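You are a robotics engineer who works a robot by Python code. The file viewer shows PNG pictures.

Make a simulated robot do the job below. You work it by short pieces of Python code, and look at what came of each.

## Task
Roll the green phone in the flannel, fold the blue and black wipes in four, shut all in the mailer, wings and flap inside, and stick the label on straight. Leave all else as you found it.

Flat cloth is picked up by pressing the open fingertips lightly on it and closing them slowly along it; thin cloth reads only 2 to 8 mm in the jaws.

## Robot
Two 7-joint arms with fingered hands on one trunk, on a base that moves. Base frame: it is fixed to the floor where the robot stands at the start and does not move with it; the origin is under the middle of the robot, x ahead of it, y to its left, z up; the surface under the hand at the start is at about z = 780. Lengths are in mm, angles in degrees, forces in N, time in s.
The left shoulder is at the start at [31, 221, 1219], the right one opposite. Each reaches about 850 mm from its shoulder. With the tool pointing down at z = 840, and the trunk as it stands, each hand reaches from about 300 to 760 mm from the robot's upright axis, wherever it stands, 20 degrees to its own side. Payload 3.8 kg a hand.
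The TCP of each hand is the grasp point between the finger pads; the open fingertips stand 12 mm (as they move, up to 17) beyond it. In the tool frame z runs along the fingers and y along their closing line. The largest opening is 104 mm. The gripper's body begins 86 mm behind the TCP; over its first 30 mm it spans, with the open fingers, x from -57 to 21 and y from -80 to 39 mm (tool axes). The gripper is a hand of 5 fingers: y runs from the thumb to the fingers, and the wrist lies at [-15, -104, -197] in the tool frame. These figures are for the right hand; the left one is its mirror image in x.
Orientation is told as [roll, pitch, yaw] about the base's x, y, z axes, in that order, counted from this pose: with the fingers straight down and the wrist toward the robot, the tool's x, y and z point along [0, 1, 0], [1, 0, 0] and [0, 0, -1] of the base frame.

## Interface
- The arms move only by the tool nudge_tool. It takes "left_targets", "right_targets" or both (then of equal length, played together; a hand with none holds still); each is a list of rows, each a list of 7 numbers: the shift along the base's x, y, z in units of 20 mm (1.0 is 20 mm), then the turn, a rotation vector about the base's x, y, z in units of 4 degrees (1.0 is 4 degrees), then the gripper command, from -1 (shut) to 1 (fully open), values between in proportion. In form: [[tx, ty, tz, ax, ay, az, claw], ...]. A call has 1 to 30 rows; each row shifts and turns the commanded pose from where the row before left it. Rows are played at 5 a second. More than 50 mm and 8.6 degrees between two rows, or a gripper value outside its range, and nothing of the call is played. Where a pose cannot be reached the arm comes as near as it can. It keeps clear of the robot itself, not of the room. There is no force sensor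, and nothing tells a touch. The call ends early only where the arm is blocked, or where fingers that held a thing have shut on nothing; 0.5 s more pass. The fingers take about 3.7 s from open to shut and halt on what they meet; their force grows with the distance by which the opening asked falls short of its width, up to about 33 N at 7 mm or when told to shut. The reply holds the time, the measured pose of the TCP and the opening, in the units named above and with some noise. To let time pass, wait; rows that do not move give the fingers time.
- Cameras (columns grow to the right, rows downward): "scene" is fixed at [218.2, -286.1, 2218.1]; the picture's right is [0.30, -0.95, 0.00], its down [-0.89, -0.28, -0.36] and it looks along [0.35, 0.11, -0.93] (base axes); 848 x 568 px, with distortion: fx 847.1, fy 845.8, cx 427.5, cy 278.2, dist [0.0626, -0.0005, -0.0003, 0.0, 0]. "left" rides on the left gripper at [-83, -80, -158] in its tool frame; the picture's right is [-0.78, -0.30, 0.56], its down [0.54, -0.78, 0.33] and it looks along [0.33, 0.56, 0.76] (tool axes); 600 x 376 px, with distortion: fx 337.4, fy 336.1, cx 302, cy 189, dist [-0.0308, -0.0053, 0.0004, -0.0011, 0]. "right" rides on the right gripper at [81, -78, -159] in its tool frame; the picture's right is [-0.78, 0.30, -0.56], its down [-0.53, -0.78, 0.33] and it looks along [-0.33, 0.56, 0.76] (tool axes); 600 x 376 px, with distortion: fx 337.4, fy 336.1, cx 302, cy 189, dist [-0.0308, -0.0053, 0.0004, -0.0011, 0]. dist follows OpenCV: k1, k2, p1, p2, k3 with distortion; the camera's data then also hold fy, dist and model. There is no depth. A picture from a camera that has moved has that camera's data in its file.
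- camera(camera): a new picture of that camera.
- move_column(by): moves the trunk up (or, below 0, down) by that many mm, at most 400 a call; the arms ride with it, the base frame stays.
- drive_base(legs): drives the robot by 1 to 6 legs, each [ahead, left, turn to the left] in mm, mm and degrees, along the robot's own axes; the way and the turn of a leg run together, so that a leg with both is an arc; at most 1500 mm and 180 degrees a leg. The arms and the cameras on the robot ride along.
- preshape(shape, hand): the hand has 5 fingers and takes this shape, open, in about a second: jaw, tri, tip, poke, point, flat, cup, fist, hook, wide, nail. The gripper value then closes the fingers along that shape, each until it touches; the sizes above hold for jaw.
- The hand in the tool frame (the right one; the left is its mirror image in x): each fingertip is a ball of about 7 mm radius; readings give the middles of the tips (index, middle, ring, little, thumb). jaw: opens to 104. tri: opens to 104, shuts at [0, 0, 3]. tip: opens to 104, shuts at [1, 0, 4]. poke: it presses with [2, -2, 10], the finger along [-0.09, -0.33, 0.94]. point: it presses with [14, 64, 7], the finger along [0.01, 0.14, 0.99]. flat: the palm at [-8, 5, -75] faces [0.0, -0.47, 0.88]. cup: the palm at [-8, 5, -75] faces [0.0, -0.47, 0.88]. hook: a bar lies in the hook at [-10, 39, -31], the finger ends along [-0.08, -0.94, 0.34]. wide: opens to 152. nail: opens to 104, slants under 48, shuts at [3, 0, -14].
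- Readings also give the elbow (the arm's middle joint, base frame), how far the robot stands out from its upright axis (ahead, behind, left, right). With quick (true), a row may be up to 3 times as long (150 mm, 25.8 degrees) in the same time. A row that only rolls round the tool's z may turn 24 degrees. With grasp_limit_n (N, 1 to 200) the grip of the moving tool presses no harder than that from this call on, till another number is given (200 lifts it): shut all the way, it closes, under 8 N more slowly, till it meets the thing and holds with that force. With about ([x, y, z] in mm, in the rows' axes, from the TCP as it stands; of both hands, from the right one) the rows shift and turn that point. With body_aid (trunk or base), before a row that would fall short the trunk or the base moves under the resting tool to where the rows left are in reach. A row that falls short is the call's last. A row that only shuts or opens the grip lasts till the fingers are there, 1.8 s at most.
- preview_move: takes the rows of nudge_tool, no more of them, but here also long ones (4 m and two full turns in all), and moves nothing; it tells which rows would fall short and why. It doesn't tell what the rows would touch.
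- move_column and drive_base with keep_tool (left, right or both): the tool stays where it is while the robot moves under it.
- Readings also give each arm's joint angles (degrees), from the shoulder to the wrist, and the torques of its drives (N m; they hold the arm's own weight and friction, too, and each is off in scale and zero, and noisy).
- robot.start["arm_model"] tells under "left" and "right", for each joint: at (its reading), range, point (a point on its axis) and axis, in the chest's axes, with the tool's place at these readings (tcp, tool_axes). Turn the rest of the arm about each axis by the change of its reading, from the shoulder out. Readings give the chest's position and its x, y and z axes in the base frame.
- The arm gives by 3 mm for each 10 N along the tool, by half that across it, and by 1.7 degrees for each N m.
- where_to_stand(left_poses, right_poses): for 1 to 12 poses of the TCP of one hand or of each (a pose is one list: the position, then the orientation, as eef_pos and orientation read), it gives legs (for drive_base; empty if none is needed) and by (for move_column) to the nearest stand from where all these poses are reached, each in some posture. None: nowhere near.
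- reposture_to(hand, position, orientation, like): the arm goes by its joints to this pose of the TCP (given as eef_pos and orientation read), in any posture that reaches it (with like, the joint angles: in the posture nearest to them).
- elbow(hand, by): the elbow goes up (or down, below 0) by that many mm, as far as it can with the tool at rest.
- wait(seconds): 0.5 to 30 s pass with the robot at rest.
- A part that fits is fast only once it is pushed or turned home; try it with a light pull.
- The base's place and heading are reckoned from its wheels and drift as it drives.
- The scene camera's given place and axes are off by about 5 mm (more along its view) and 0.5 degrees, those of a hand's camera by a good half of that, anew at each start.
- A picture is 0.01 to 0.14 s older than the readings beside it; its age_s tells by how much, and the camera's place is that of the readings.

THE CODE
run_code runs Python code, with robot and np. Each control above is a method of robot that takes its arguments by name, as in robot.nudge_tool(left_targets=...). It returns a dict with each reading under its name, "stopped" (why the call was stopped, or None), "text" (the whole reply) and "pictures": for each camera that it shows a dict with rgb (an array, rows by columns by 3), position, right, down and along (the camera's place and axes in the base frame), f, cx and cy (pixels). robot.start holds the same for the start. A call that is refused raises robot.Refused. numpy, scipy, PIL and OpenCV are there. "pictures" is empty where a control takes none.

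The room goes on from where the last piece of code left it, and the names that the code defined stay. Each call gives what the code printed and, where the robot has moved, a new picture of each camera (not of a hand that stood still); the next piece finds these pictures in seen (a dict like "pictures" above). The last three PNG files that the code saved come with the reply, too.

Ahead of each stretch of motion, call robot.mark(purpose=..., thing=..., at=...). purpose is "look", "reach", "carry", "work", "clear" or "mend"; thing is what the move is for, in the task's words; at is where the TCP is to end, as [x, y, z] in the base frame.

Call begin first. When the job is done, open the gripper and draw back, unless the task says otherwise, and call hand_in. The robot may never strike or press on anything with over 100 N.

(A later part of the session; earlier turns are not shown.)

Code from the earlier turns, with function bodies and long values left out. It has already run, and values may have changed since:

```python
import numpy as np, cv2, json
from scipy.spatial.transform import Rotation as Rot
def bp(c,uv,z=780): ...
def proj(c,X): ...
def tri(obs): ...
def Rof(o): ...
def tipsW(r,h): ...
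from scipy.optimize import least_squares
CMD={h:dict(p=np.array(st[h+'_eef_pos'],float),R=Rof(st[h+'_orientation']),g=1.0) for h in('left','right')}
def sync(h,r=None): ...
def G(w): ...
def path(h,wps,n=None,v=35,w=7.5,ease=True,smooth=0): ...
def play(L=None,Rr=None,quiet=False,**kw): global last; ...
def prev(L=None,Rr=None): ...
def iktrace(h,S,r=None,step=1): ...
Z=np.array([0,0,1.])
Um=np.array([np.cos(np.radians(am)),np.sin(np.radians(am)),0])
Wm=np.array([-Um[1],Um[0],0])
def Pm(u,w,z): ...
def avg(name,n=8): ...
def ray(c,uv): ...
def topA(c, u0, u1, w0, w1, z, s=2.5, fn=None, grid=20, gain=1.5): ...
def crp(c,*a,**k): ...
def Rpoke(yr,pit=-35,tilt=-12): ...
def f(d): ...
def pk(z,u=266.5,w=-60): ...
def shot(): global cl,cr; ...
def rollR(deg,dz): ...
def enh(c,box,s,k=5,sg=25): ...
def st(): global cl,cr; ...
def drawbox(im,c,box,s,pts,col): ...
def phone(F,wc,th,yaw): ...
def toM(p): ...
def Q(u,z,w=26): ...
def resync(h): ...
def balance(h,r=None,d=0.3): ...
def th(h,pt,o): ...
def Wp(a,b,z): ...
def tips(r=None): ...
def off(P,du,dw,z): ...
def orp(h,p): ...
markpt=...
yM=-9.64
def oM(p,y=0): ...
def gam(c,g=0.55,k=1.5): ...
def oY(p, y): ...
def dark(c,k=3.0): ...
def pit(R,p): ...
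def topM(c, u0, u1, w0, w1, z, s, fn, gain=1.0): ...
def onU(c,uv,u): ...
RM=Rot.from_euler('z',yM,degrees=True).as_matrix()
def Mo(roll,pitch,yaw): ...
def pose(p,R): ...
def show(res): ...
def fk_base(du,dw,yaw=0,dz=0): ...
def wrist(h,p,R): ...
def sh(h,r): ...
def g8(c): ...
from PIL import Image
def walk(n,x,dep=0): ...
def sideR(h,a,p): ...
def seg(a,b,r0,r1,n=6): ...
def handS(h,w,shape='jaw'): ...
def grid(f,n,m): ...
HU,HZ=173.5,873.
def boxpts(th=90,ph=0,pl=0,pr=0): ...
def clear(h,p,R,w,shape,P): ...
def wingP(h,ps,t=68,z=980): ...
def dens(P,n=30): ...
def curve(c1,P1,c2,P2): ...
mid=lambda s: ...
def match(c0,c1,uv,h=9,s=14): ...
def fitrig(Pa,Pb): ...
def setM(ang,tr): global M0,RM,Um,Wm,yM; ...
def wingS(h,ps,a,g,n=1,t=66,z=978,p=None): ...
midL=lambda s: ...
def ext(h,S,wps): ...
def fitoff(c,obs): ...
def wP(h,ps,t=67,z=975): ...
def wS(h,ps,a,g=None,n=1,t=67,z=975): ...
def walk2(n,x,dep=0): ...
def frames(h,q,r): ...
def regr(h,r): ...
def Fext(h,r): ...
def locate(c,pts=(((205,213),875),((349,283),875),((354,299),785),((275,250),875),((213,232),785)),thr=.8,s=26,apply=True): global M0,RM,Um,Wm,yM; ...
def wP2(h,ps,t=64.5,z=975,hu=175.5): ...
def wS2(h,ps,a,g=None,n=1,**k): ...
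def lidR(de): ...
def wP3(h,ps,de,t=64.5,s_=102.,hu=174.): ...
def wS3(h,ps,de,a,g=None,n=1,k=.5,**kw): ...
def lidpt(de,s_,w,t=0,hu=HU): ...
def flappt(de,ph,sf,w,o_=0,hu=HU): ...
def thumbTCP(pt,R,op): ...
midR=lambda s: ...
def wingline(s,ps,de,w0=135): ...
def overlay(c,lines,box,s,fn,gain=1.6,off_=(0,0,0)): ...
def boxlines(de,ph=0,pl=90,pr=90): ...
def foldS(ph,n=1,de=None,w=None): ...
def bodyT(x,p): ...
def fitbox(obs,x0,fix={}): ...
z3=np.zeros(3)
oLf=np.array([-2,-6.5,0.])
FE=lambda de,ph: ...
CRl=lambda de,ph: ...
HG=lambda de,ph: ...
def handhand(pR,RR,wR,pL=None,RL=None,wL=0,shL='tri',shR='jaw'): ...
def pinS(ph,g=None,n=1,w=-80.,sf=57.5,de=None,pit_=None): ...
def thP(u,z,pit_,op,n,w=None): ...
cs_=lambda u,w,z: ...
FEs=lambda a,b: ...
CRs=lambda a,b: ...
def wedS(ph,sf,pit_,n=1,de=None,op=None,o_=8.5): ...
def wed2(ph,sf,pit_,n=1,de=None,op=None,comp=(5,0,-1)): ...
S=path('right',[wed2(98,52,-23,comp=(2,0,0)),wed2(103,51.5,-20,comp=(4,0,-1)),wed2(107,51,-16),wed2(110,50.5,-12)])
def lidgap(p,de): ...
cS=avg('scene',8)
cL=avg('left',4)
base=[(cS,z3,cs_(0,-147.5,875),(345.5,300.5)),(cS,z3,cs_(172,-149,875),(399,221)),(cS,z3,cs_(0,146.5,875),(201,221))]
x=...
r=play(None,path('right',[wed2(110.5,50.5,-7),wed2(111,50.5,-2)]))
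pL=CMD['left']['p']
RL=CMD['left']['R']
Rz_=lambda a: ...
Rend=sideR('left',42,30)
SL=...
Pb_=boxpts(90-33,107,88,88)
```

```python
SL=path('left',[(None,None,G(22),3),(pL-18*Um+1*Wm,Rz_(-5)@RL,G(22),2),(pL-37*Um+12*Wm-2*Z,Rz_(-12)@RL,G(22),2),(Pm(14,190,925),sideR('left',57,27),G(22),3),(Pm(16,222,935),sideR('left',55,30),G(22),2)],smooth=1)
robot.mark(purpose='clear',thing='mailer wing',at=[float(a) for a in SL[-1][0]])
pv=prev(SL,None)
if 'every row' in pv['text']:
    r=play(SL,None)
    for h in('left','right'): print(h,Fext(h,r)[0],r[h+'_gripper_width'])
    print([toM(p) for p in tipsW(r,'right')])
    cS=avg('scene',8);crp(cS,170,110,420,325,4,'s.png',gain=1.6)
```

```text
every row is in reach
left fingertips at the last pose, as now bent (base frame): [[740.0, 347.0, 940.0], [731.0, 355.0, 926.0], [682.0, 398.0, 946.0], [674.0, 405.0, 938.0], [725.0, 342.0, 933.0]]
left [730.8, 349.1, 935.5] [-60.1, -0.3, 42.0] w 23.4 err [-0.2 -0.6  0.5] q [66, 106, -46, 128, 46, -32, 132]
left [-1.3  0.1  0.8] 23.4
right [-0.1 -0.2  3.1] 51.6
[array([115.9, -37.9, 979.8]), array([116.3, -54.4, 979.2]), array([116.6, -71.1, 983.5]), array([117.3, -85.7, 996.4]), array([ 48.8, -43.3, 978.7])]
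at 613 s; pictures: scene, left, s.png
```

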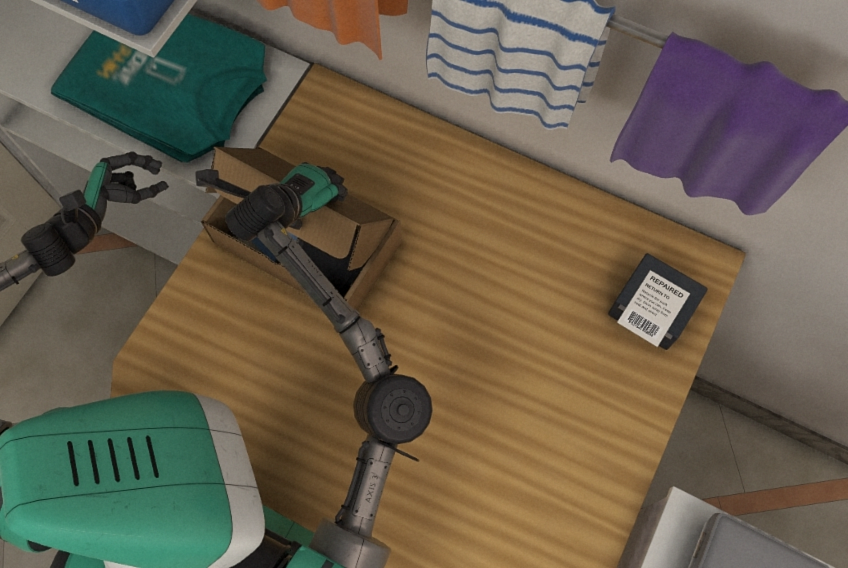

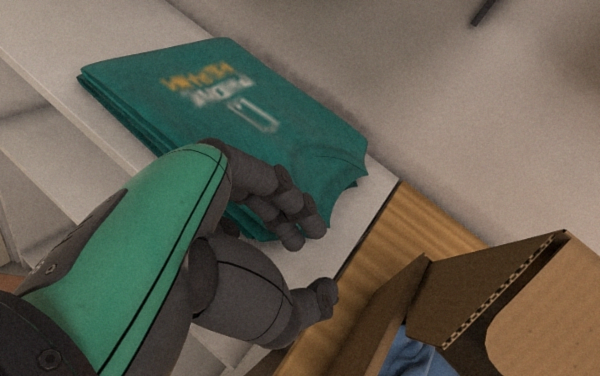

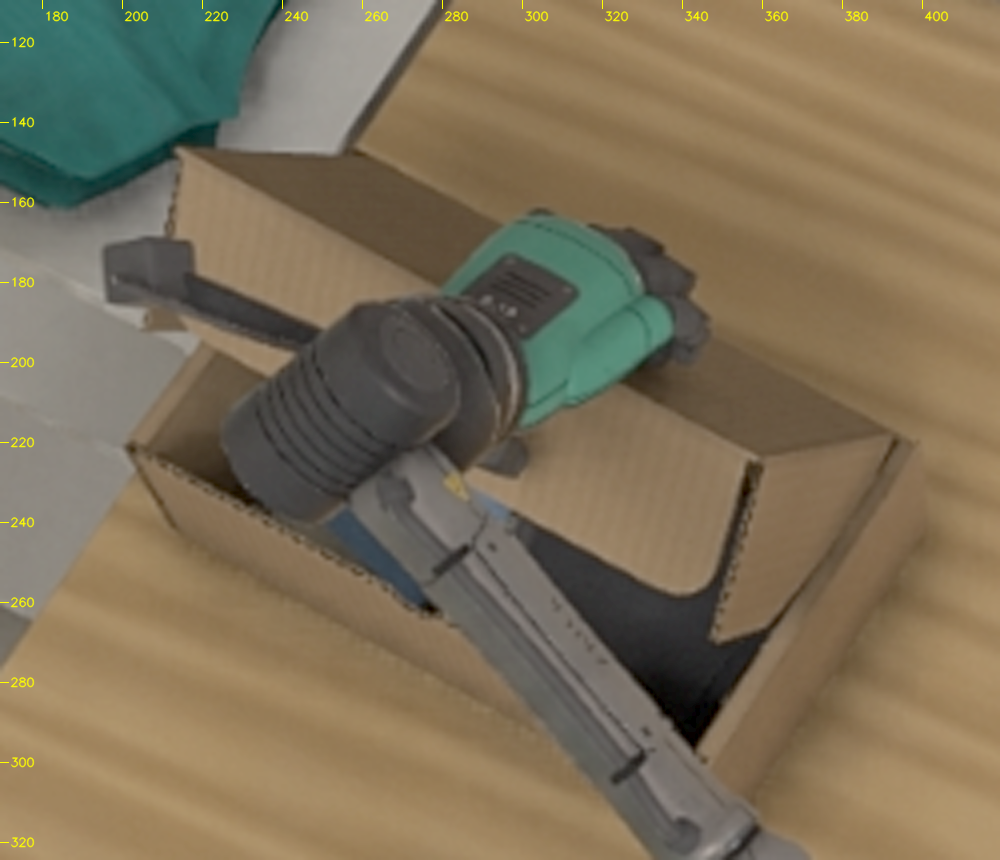

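```python
setM(0.2,[2.0,-0.5])
pW=CMD['right']['p'].copy();RW=CMD['right']['R'].copy();Hh=Pm(HU,0,873)
def swing(a,n=1,g=None,ex=(0,0,0)): return (Hh+lidR(a)@(pW-Hh)+RM@np.array(ex,float),lidR(a)@RW,g,n)
S=path('right',[swing(a) for a in(2,5,9,13,17,21,24,26)])
robot.mark(purpose='work',thing='mailer lid and flap',at=[float(a) for a in swing(37)[0]])
pv=prev(None,S)
if 'every row' in pv['text']:
    r=play(None,S)
    print(Fext('right',r)[0],r['right_gripper_width'],[toM(p) for p in tipsW(r,'right')])
    cS=avg('scene',8);crp(cS,170,130,420,330,4,'s.png',gain=1.6)
    cR=avg('right',4);crp(cR,0,150,450,376,2.2,'r.png',gain=1.8)
```

```text
every row is in reach
right fingertips at the last pose, as now bent (base frame): [[733.0, 83.0, 942.0], [729.0, 67.0, 942.0], [725.0, 50.0, 946.0], [716.0, 38.0, 958.0], [674.0, 91.0, 911.0]]
right [700.2, 84.4, 932.0] [0.2, -27.8, -12.8] w 51.6 err [-2.3  0.2  1.9] q [110, 8, -80, 100, 26, -100, 84]
[-1.1  0.   3.4] 51.6 [array([ 73.4, -37.5, 943.9]), array([ 74. , -54.1, 943.6]), array([ 72.4, -70.7, 947.5]), array([ 67.4, -85.3, 959.4]), array([ 13.4, -42.7, 913.9])]
at 615 s; pictures: scene, right, s.png, r.png
```

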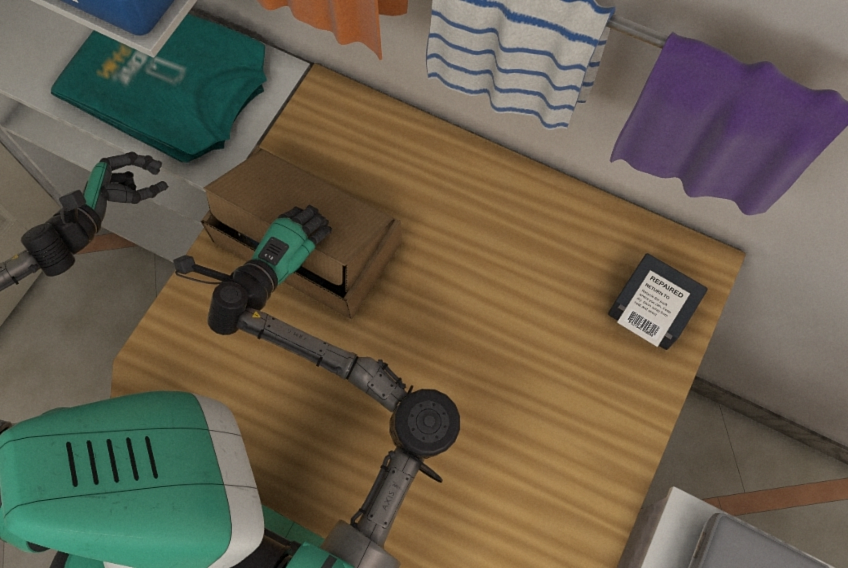

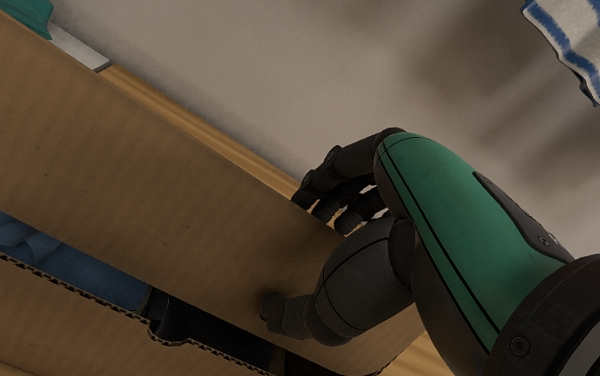

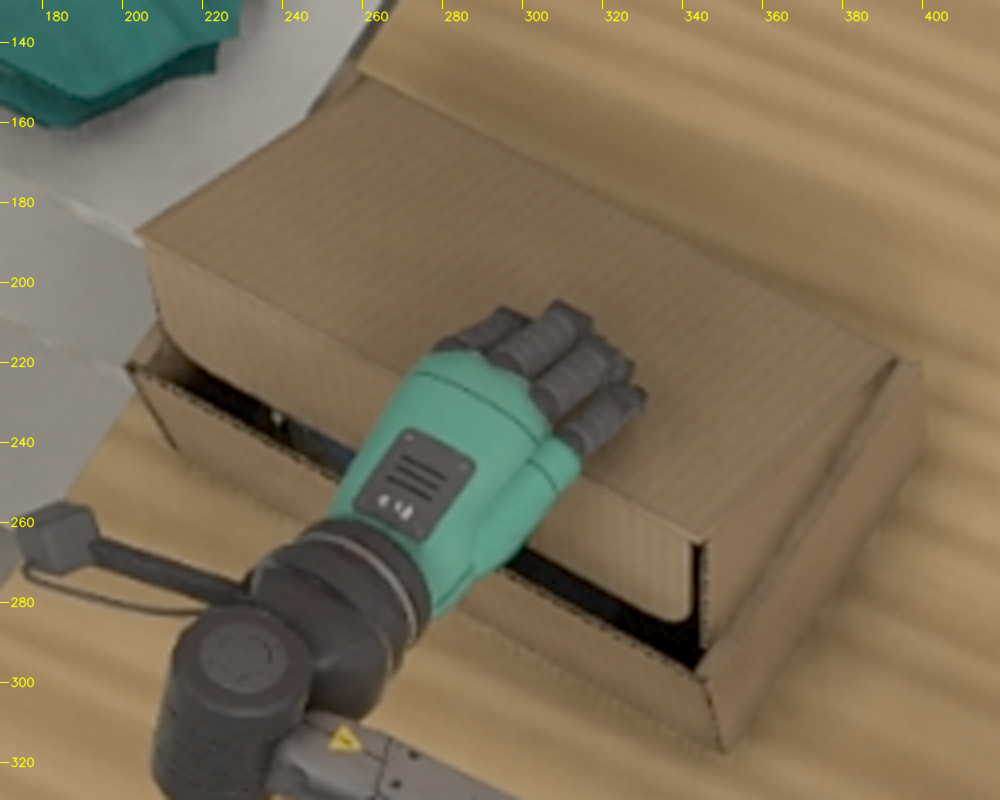

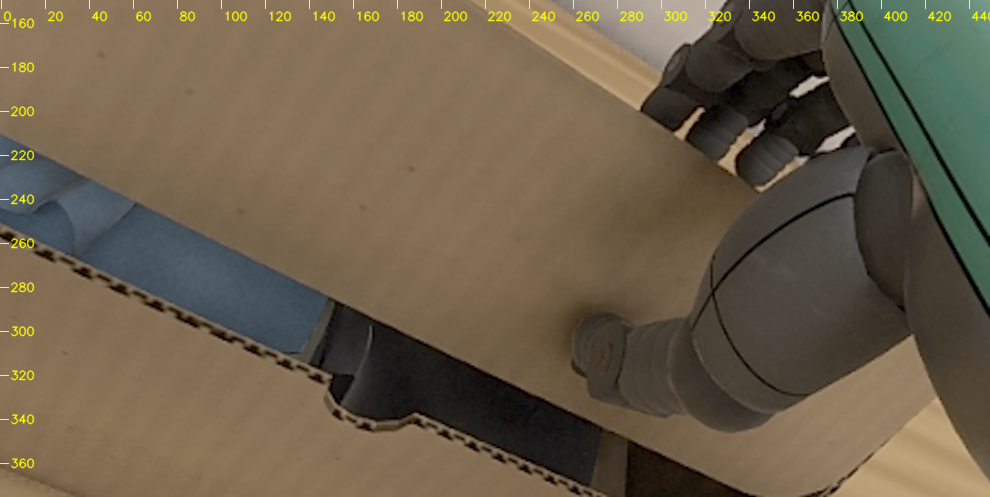

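```python
def plane_uz(c,uv):
    o_=toM(c['position']).astype(float);d_=RM.T@ray(c,uv)[0];return o_[[0,2]],d_[[0,2]]/np.linalg.norm(d_[[0,2]])
def cross_uz(a,b):
    (o1,d1),(o2,d2)=plane_uz(*a),plane_uz(*b);t=np.linalg.solve(np.c_[d1,-d2],o2-o1);return (o1+t[0]*d1).round(1)
print('wall top',cross_uz((cS,(312,280.5)),(cR,(100,301))))
print('flap tip',cross_uz((cS,(312,271.5)),(cR,(100,261))))
print('crease',cross_uz((cS,(325,255)),(cR,(250,173))))
x=fitbox([(cS,z3,cs_(0,-147.5,875),(345.7,299.5)),(cS,z3,cs_(172,-149,875),(399,220.5)),(cS,z3,cs_(0,146.5,875),(201,221)),(cS,z3,lambda de,ph:lidpt(de,167,-137),(345,264.5)),(cS,z3,lambda de,ph:lidpt(de,167,137),(204.5,186.5)),(cS,z3,FE,(312,271.5)),(cS,z3,FE,(235,230.5))],[0,0,0,0,58,105],fix={3:0})
print(flappt(x[4],x[5],79,0),[flappt(de,x[5],79,0).round(1) for de in(62,64,66,68,70)])
```

```text
wall top [  2.6 873.6]
flap tip [ 12.8 887.1]
crease [ 25.5 966.6]
u,w,yaw,tip,lid,flap [ 4.00e-01 -7.00e-01  1.00e-01 -0.00e+00  5.90e+01  1.08e+02] res [-0.   0.8 -0.1 -0.3  0.3 -0.5  0.4 -0.5 -0.5  0.5  0.6 -0.6 -0. ]
[ 12.62457278   0.         881.98196765] [array([ 12.4,   0. , 873.6]), array([ 12.5,   0. , 868. ]), array([ 12.7,   0. , 862.4]), array([ 13.2,   0. , 856.7]), array([ 13.9,   0. , 851.2])]
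at 615 s; pictures: none, as the robot has not moved
```

```python
def fingS(th_,s_,pit_,op,n=1,gap=8.5,w=-47.,comp=(2,0,-1.5)):
    R=Mo(0,pit_,0);pt=lidpt(90-th_,s_,w,-gap)+comp
    return (Pm(*pt)-R@np.array([-2.5,op/2+7.5,4]),R,G(op),n)
print(toM(swing(35)[0]),toM(fingS(22,123,-37,52)[0]))
S=path('right',[swing(29),swing(32),swing(35),fingS(21,122,-30,54),fingS(19.5,121,-23,57),fingS(17,120,-17,60),fingS(13.5,119,-13,63),fingS(10,118.5,-12,63)])
for (p,R,g),de in zip(S,(62,65,68,69,70.5,73,76.5,80)):
    print(toM(p),toM(p+R@[0,-((g+1)*26+7.8),2.4]),clear('right',p-RM@np.array([2,0,-1.5]),R,(g+1)*52,'jaw',boxpts(90-de,100,88,88))['walls'])
pv=prev(None,S)
if 'every row' in pv['text']:
    r=play(None,S)
    print(Fext('right',r)[0],r['right_gripper_width'],[toM(p) for p in tipsW(r,'right')])
    cS=avg('scene',8);crp(cS,170,130,420,330,4,'s.png',gain=1.6)
```

```text
[ 37.8 -42.8 909.3] [ 35.5 -44.5 908.5]
[ 42.4 -42.8 923.3] [ 14.6 -42.7 903.8] (26, 'thumb')
[ 39.9 -42.8 916.3] [ 13.2 -42.7 895.4] (18, 'thumb')
[ 37.8 -42.8 909.3] [ 12.3 -42.7 887. ] (11, 'thumb')
[ 32.8 -44.5 909.4] [  3.8 -44.5 889.9] (10, 'thumb')
[ 29.6 -44.5 909.5] [ -2.9 -44.5 893.1] (13, 'thumb')
[ 26.2 -44.5 907.6] [ -9.2 -44.5 894.2] (16, 'thumb')
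[ 22.9 -44.5 902.7] [-14.9 -44.5 891.5] (17, 'thumb')
[ 21.3 -44.5 896.3] [-16.6 -44.5 885.7] (14, 'thumb')
every row is in reach
right fingertips at the last pose, as now bent (base frame): [[712.0, 86.0, 899.0], [708.0, 70.0, 899.0], [704.0, 53.0, 903.0], [700.0, 40.0, 916.0], [645.0, 95.0, 886.0]]
right [677.4, 87.8, 897.9] [0.0, -12.4, -12.4] w 62.3 err [-1.5  0.   1.6] q [106, 7, -74, 97, 38, -102, 80]
[0.2 0.4 3.1] 62.3 [array([ 57.7, -39.2, 901.8]), array([ 58.7, -55.9, 902.6]), array([ 57.4, -71.7, 906.9]), array([ 57.1, -86.5, 918.4]), array([-17.8, -44.2, 886.4])]
at 617 s; pictures: scene, right, s.png
```

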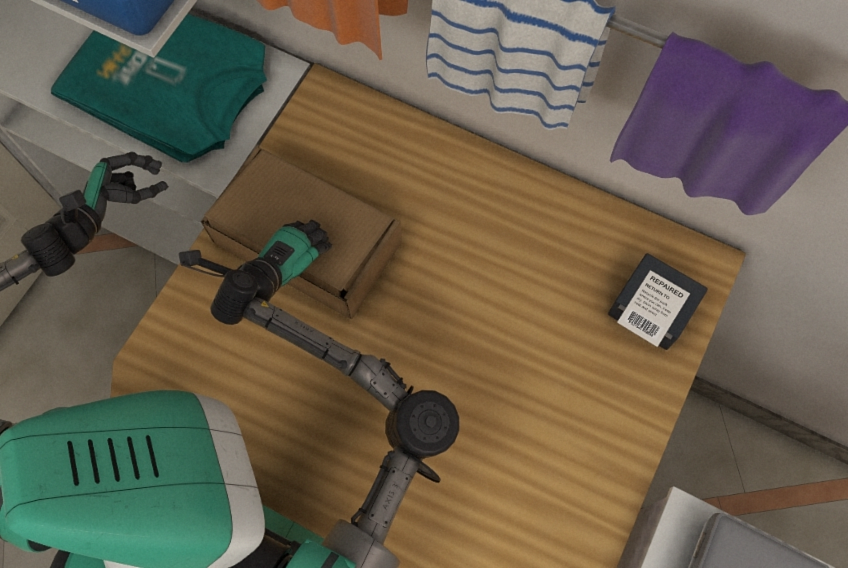

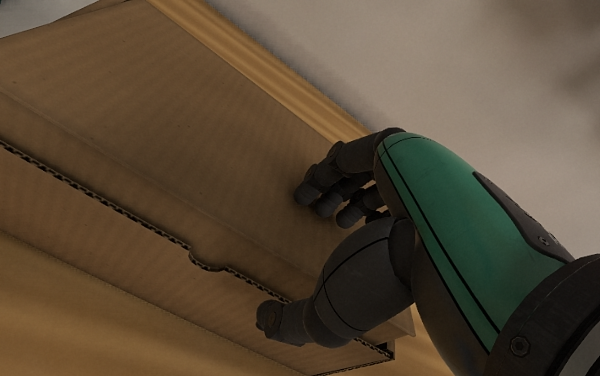

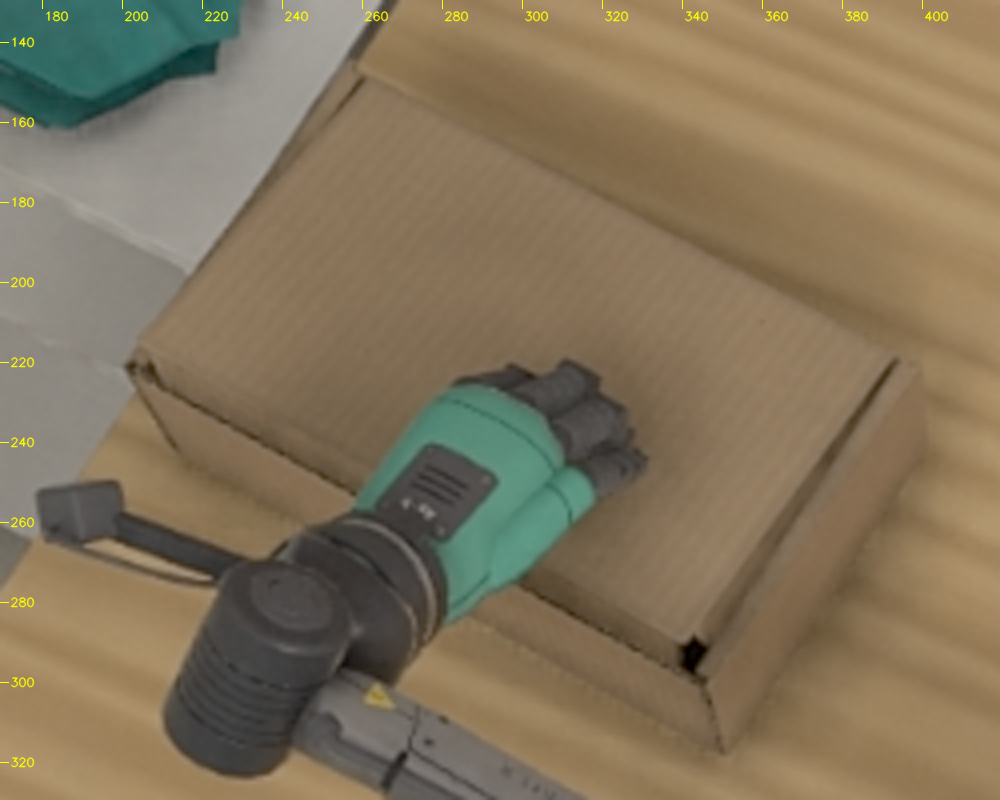

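```python
robot.mark(purpose='work',thing='mailer lid',at=[float(a) for a in fingS(0,118,-11,63)[0]])
r=play(None,path('right',[fingS(t_,118,-11,63) for t_ in(7.5,5,3,1.5,0)]))
print(Fext('right',r)[0],r['right_gripper_width'],[toM(p) for p in tipsW(r,'right')])
cS=avg('scene',8);crp(cS,170,130,420,330,4,'s.png',gain=1.6)
cR=avg('right',4);crp(cR,0,50,450,376,2.2,'r.png',gain=1.8)
```

```text
right [675.8, 87.5, 877.4] [-0.1, -11.3, -12.9] w 62.1 err [-0.3 -0.9  0.9] q [105, 8, -76, 98, 38, -102, 82]
[2.5 0.9 0.9] 62.1 [array([ 56.3, -40.2, 880.6]), array([ 57.2, -57. , 882. ]), array([ 55.8, -72.7, 885.8]), array([ 56.9, -89.3, 897.6]), array([-19.5, -44.5, 866.6])]
at 619 s; pictures: scene, right, s.png, r.png
```

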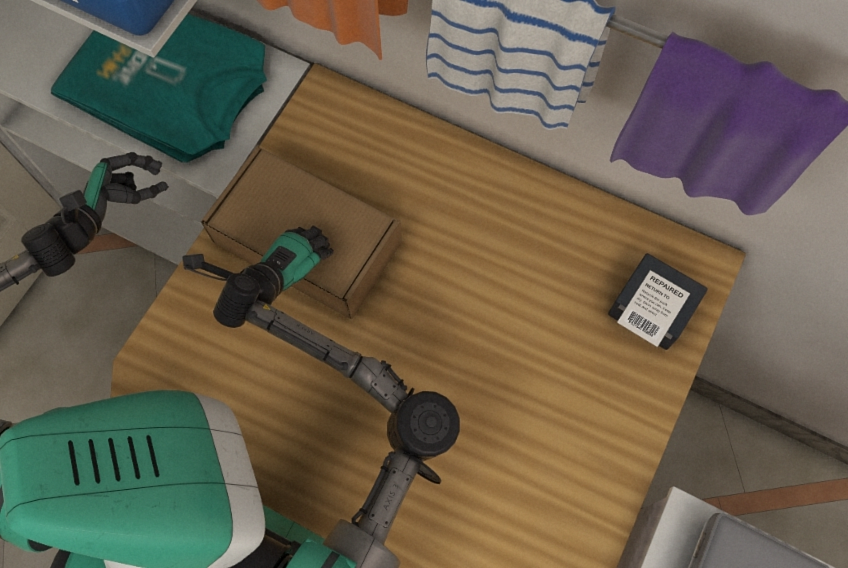

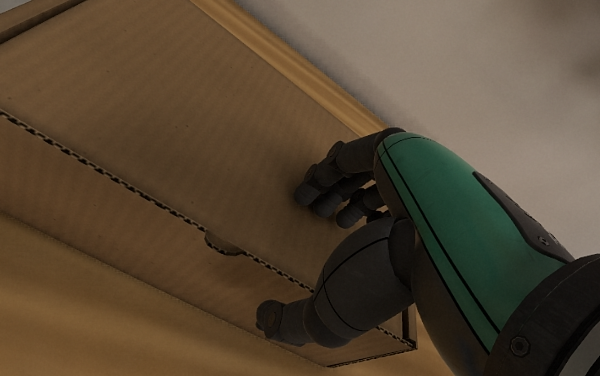

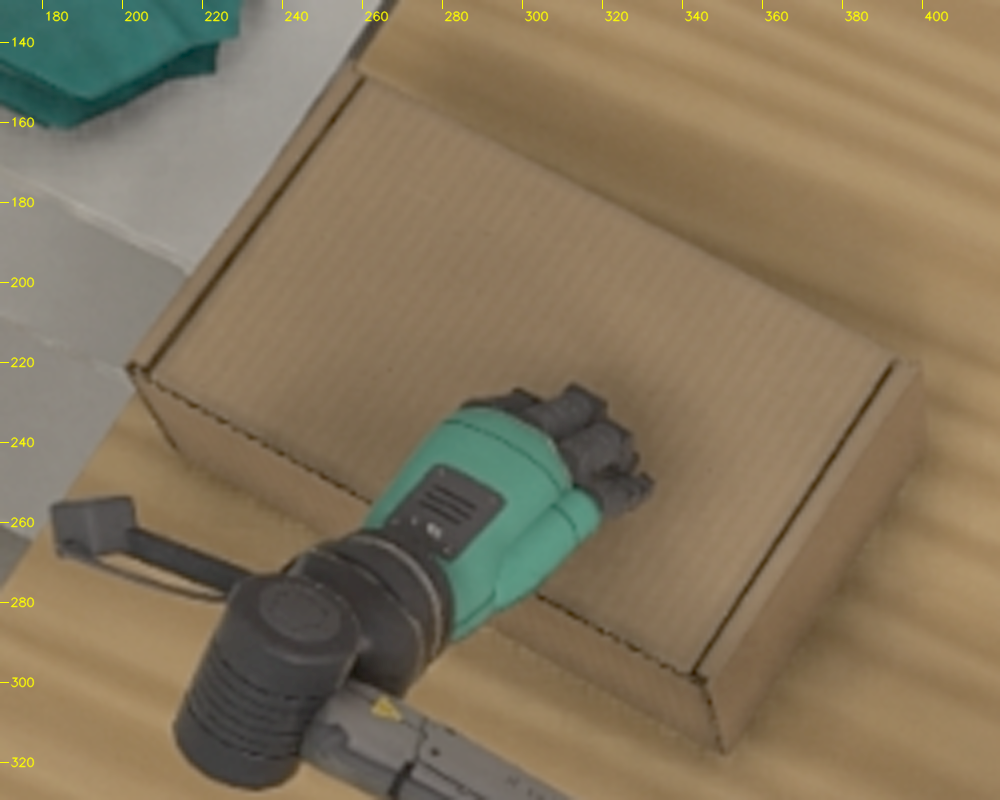

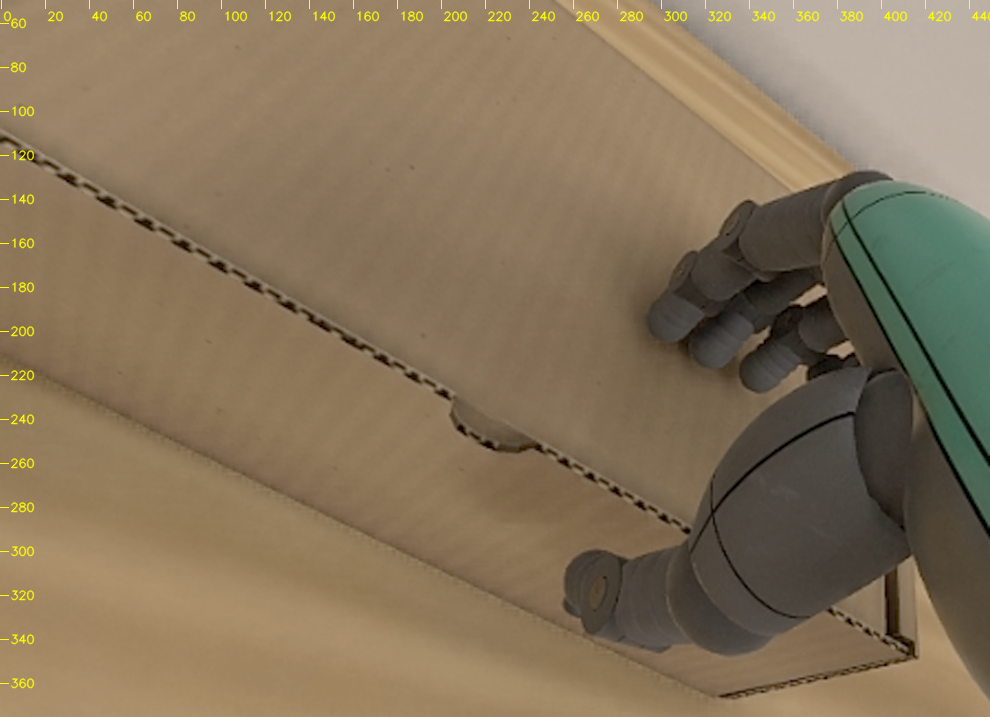

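```python
p=CMD['right']['p']
robot.mark(purpose='clear',thing='mailer lid',at=[float(a) for a in p+[-5,-60,70]])
r=play(None,path('right',[(p+[0,0,10],None,None,1),(p+[-2,-12,35],None,None,1),(p+[-8,-45,60],None,None,1)]))
cS=avg('scene',16);crp(cS,170,130,420,330,4,'s.png',gain=1.6)
crp(cS,595,240,720,360,8,'lab.png',gain=1.2)
cL=avg('left',6);cR=avg('right',6);crp(cL,330,180,600,376,3.5,'l.png',gain=1.8)
```

```text
right [667.0, 43.6, 936.9] [0.0, -11.2, -12.9] w 62.2 err [-1.1  0.2  0.4] q [115, 16, -76, 103, 49, -101, 81]
at 620 s; pictures: scene, right, s.png, lab.png, l.png
```

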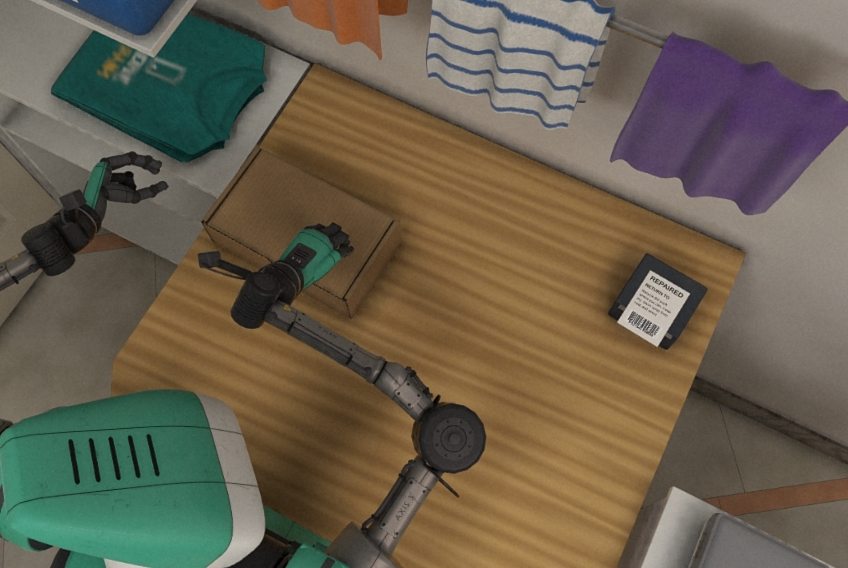

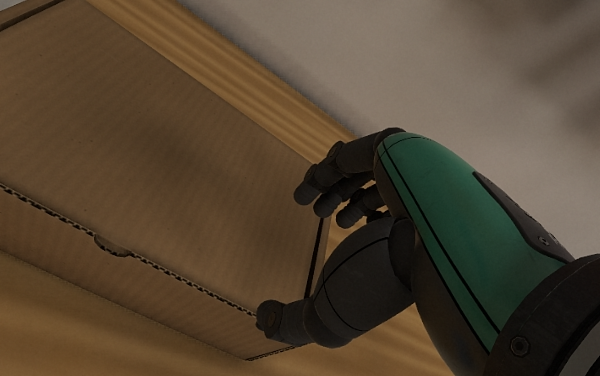

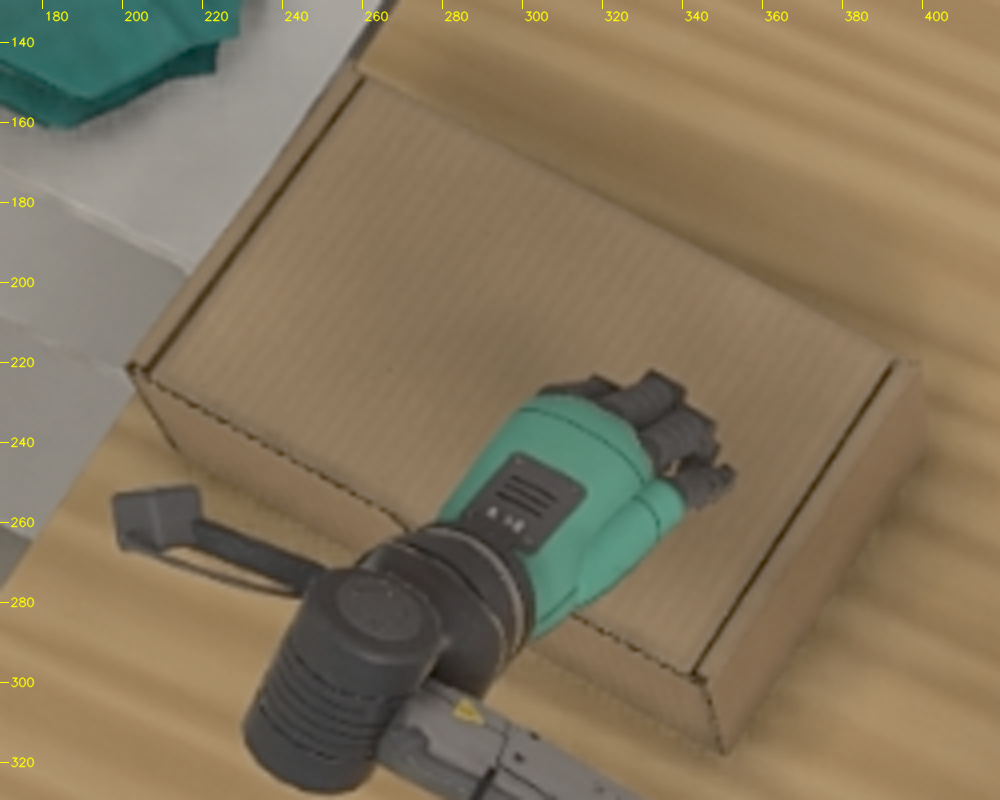

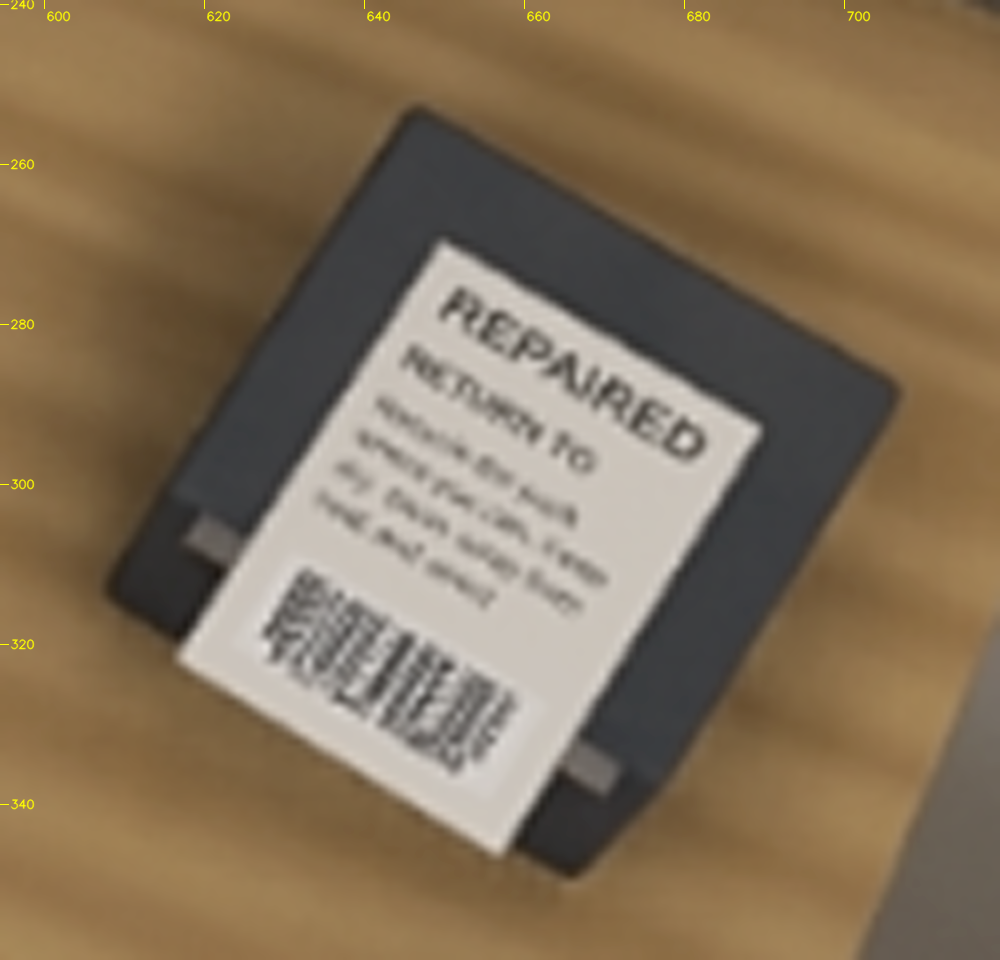

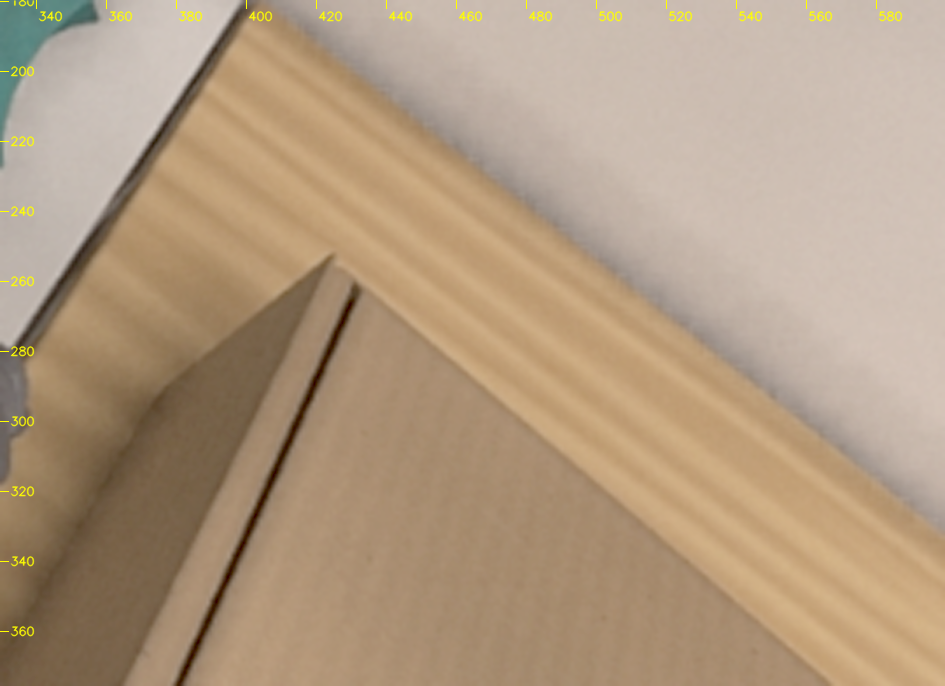

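```python
resync('right')
LC=[bp(cS,uv,851) for uv in((616.5,322),(657.3,346.7),(690,293),(649.5,269))]
print(np.round(LC,1),[np.linalg.norm(LC[i]-LC[(i+1)%4]).round(1) for i in range(4)])
LN=(LC[0]+LC[1])/2;LF=(LC[2]+LC[3])/2;Ld=(LF-LN)/np.linalg.norm(LF-LN);yL=np.degrees(np.arctan2(Ld[1],Ld[0]));print(LN,yL,yM)
print('bar',[((bp(cS,uv,851)-LN)@Ld).round(1) for uv in((617.5,307.5),(619.5,303.5),(669.5,338.5),(672,335),(615.5,301))])
def labR(pit_,y=None): return Rot.from_euler('z',yL if y is None else y,degrees=True).as_matrix()@Rof([0,pit_,0])
RLb=labR(-56);preLab=LN-52*Ld+[0,0,8]
R0=CMD['right']['R'];rv=Rot.from_matrix(RLb@R0.T).as_rotvec();midR=lambda s:Rot.from_rotvec(rv*s).as_matrix()@R0
S=path('right',[(np.array([650,-200,935.]),midR(.4),G(70),7),(np.array([650,-410,885.]),midR(.92),G(40),7),(preLab,RLb,G(34),4)],smooth=3)
E=ext('right',S,[(LN+13*Ld,None,None,3)])
iktrace('right',E,step=3)
Hs,nm=handS('right',34,'tri');X=E[-1][0]+Hs[:,:3]@RLb.T;i=(X[:,2]-Hs[:,3]).argmin();print('lowest',nm[i],X[i,2]-Hs[i,3])
pv=prev(None,E)
```

```text
[[ 744.  -452.5  851. ]
 [ 722.  -526.4  851. ]
 [ 832.4 -559.3  851. ]
 [ 855.2 -484.9  851. ]] [np.float64(77.1), np.float64(115.2), np.float64(77.9), np.float64(115.8)]
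[ 733.02600398 -489.43310641  851.        ] -16.430168240534456 -12.655501561886515
bar [np.float64(23.7), np.float64(31.9), np.float64(23.8), np.float64(31.6), np.float64(32.1)]
0 [665.   9. 937.] [ -0. -14. -13.] [ 115.   23.  -75.  109.   48. -100.   80.] 0.0 0.0 elbow [ 426. -278. 1020.]
3 [657. -96. 936.] [ -0. -21. -13.] [112.  44. -75. 124.  42. -93.  77.] 0.0 0.0 elbow [ 363. -364. 1006.]
6 [ 651. -198.  932.] [ -0. -29. -14.] [108.  66. -75. 132.  35. -78.  73.] 0.0 0.0 elbow [ 270. -423.  993.]
9 [ 650. -290.  914.] [ -0. -39. -15.] [101.  84. -79. 133.  19. -58.  78.] 0.0 0.0 elbow [ 180. -442.  987.]
12 [ 651. -378.  892.] [ -0. -49. -16.] [ 96.  94. -85. 127.  -8. -40.  97.] 0.0 0.0 elbow [ 130. -440.  990.]
15 [ 667. -442.  872.] [ -0. -54. -16.] [ 94.  92. -90. 114. -31. -33. 118.] 0.0 0.0 elbow [ 135. -441.  986.]
18 [ 704. -481.  856.] [  0. -56. -16.] [ 93.  85. -90. 100. -42. -30. 131.] 0.0 0.0 elbow [ 172. -442.  975.]
20 [ 745. -493.  851.] [  0. -56. -16.] [ 94.  77. -90.  89. -44. -27. 133.] 0.0 0.0 elbow [ 212. -437.  964.]
lowest thumb 822.4255195482667
every row is in reach
right fingertips at the last pose, as now bent (base frame): [[771.0, -494.0, 880.0], [767.0, -511.0, 881.0], [759.0, -526.0, 883.0], [747.0, -538.0, 892.0], [728.0, -488.0, 816.0]]
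at 620 s; pictures: scene
```

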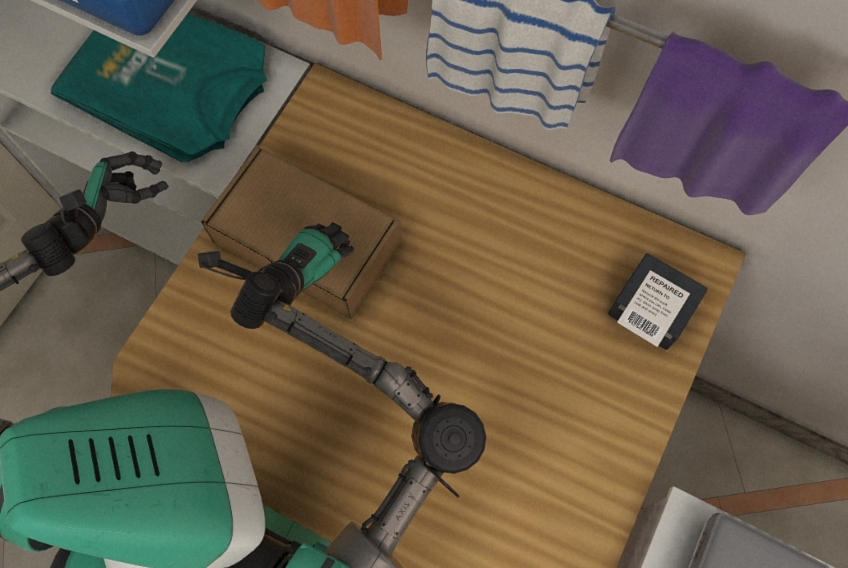

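```python
robot.mark(purpose='reach',thing='label',at=[float(a) for a in LN+13*Ld])
r=robot.preshape(shape='tri',hand='right');last=r;CMD['right']['g']=1.;print(r['right_gripper_width'],r['right_eef_pos'],CMD['right']['p'])
RLb=labR(-59);preLab=LN-45*Ld+[0,0,6]
rv=Rot.from_matrix(RLb@R0.T).as_rotvec()
S=path('right',[(np.array([650,-200,935.]),midR(.4),G(68),7),(np.array([655,-410,888.]),midR(.92),G(38),7),(preLab,RLb,G(32),4)],smooth=3)
r=play(None,S)
print(r['right_elbow'],r['right_gripper_width'])
cR=avg('right',8);cS=avg('scene',8)
markpt(cR,LC+list(tipsW(r,'right')[[0,1,4]]),(100,100,420,376),3,'r.png',1.4)
```

```text
98.4 [667.0, 43.3, 936.8] [667.   43.6 936.9]
right [690.4, -477.6, 856.5] [-0.2, -58.8, -16.1] w 31.5 err [ 0.5 -0.9 -0.5] q [83, 87, -82, 103, -49, -34, 136]
[160.0, -442.1, 974.0] 31.5
at 625 s; pictures: scene, right, r.png
```

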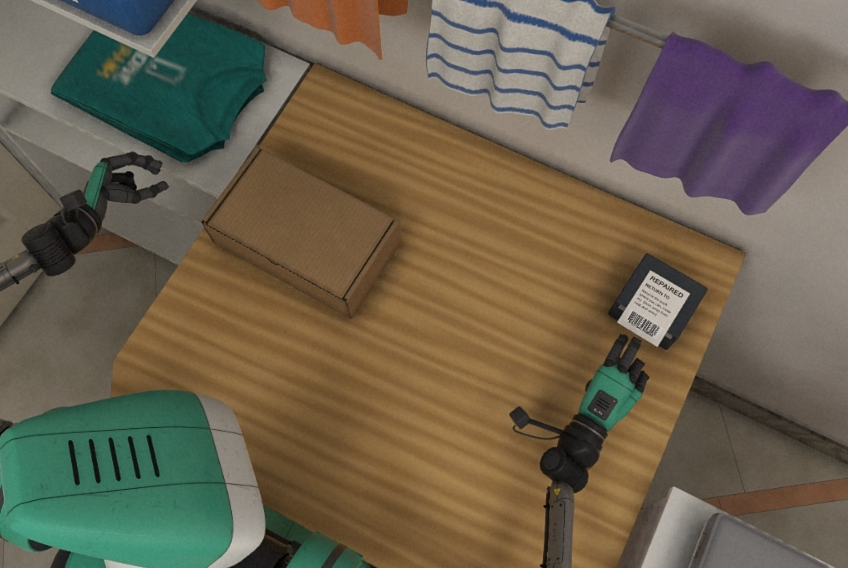

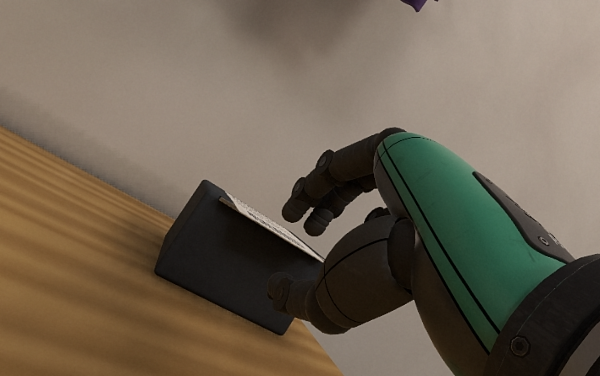

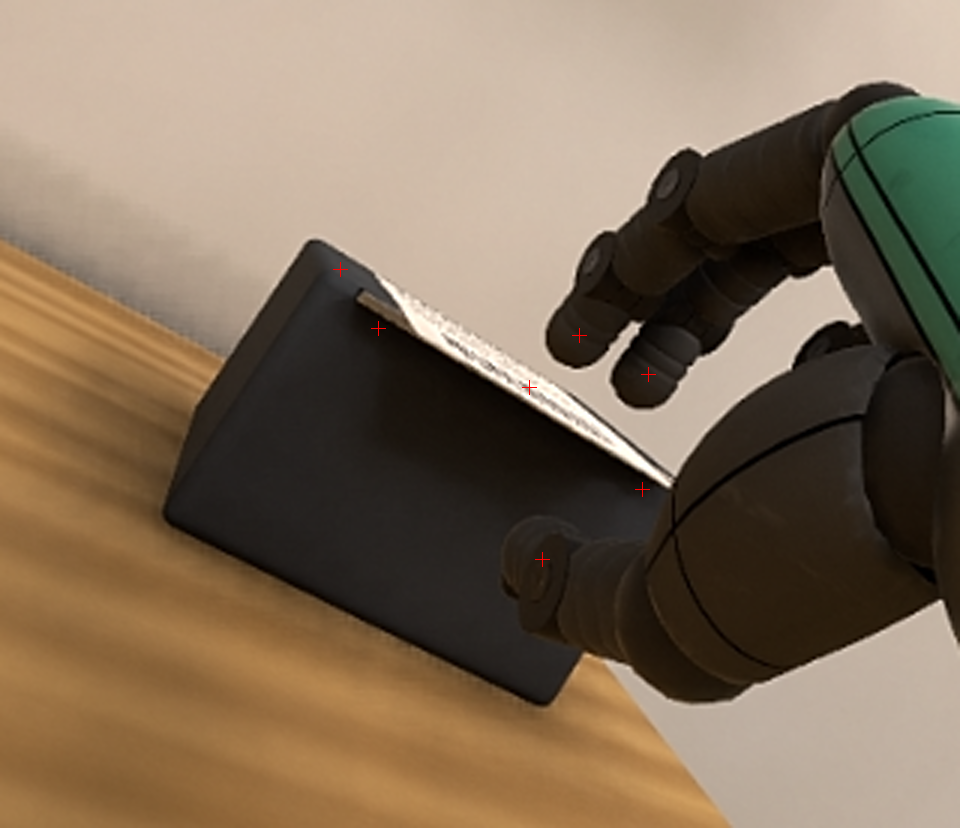

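```python
crp(cR,195,170,345,280,6.5,'r.png',gain=1.8)
DB=[bp(cS,uv,781.3) for uv in((607.8,313.5),(666.5,349.5))];print(np.round(DB,1))
def fitT(c,obs,yaw=True):
    def f(x):
        Rz=Rot.from_euler('z',x[3],degrees=True).as_matrix()
        return np.r_[np.concatenate([proj(c,LN+Rz@(P-LN)+x[:3])-uv for P,uv in obs]),x[3]*(.3 if yaw else 100)]
    s=least_squares(f,np.zeros(4));print(s.x.round(1),s.fun.round(1),'along',(s.x[:3]@Ld).round(1),'left',(s.x[:3]@np.cross(Z,Ld)).round(1));return s.x
xo=fitT(cR,[(LC[0],(238.5,211)),(LC[3],(225,192)),(DB[0],(154,272)),(DB[1],(282,336.5))])
xo=fitT(cR,[(LC[0],(238.5,211)),(LC[3],(225,192)),(DB[0],(154,272)),(DB[1],(282,336.5))],False)
```

```text
[[ 781.8 -442.9  781.3]
 [ 747.5 -555.   781.3]]
[-7.9 -4.3  2.9 -1.2] [-1.4  0.9 -2.3  0.3  0.9 -1.4  2.7  0.2 -0.4] along -6.4 left -6.3
[-8.5 -4.8  3.  -0. ] [-0.2  1.5 -3.7 -0.6  0.7 -0.8  2.5 -0.5 -0. ] along -6.8 left -7.0
at 625 s; pictures: r.png
```

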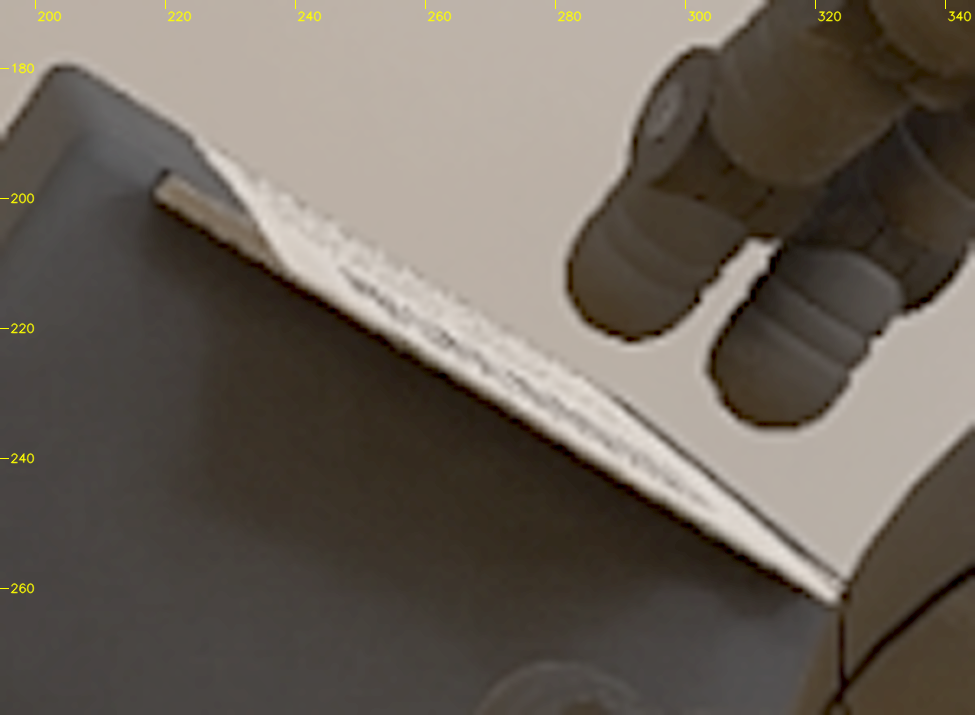

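```python
T=tipsW(r,'right');print(T.round(1))
Rr0=Rof(r['right_orientation']);cam=np.array(cR['position'])
markpt(cS,list(T[[0,1,4]])+[cam]+list(T[[0,1]]+7*Ld),(590,310,680,390),10,'s.png',1.5)
bar=[bp(cS,uv,849) for uv in((617.5,307.5),(619.5,303.5))]
print(proj(cR,bar[0]+xo[:3]),proj(cR,bar[1]+xo[:3]))
X,e=tri([(cS,(616.5,322)),(cR,(238.5,211))]);print(X,e,X-LC[0])
```

```text
[[ 707.8 -473.6  873.8]
 [ 702.4 -490.8  875.1]
 [ 633.8 -487.4  879.3]
 [ 625.2 -495.9  881. ]
 [ 680.6 -474.5  835.3]]
[218.69780756 200.67637176] [216.88615935 198.5480569 ]
[ 740.5 -455.2  855. ] [3.8, 3.8] [-3.5139095  -2.71241138  4.        ]
at 625 s; pictures: s.png
```

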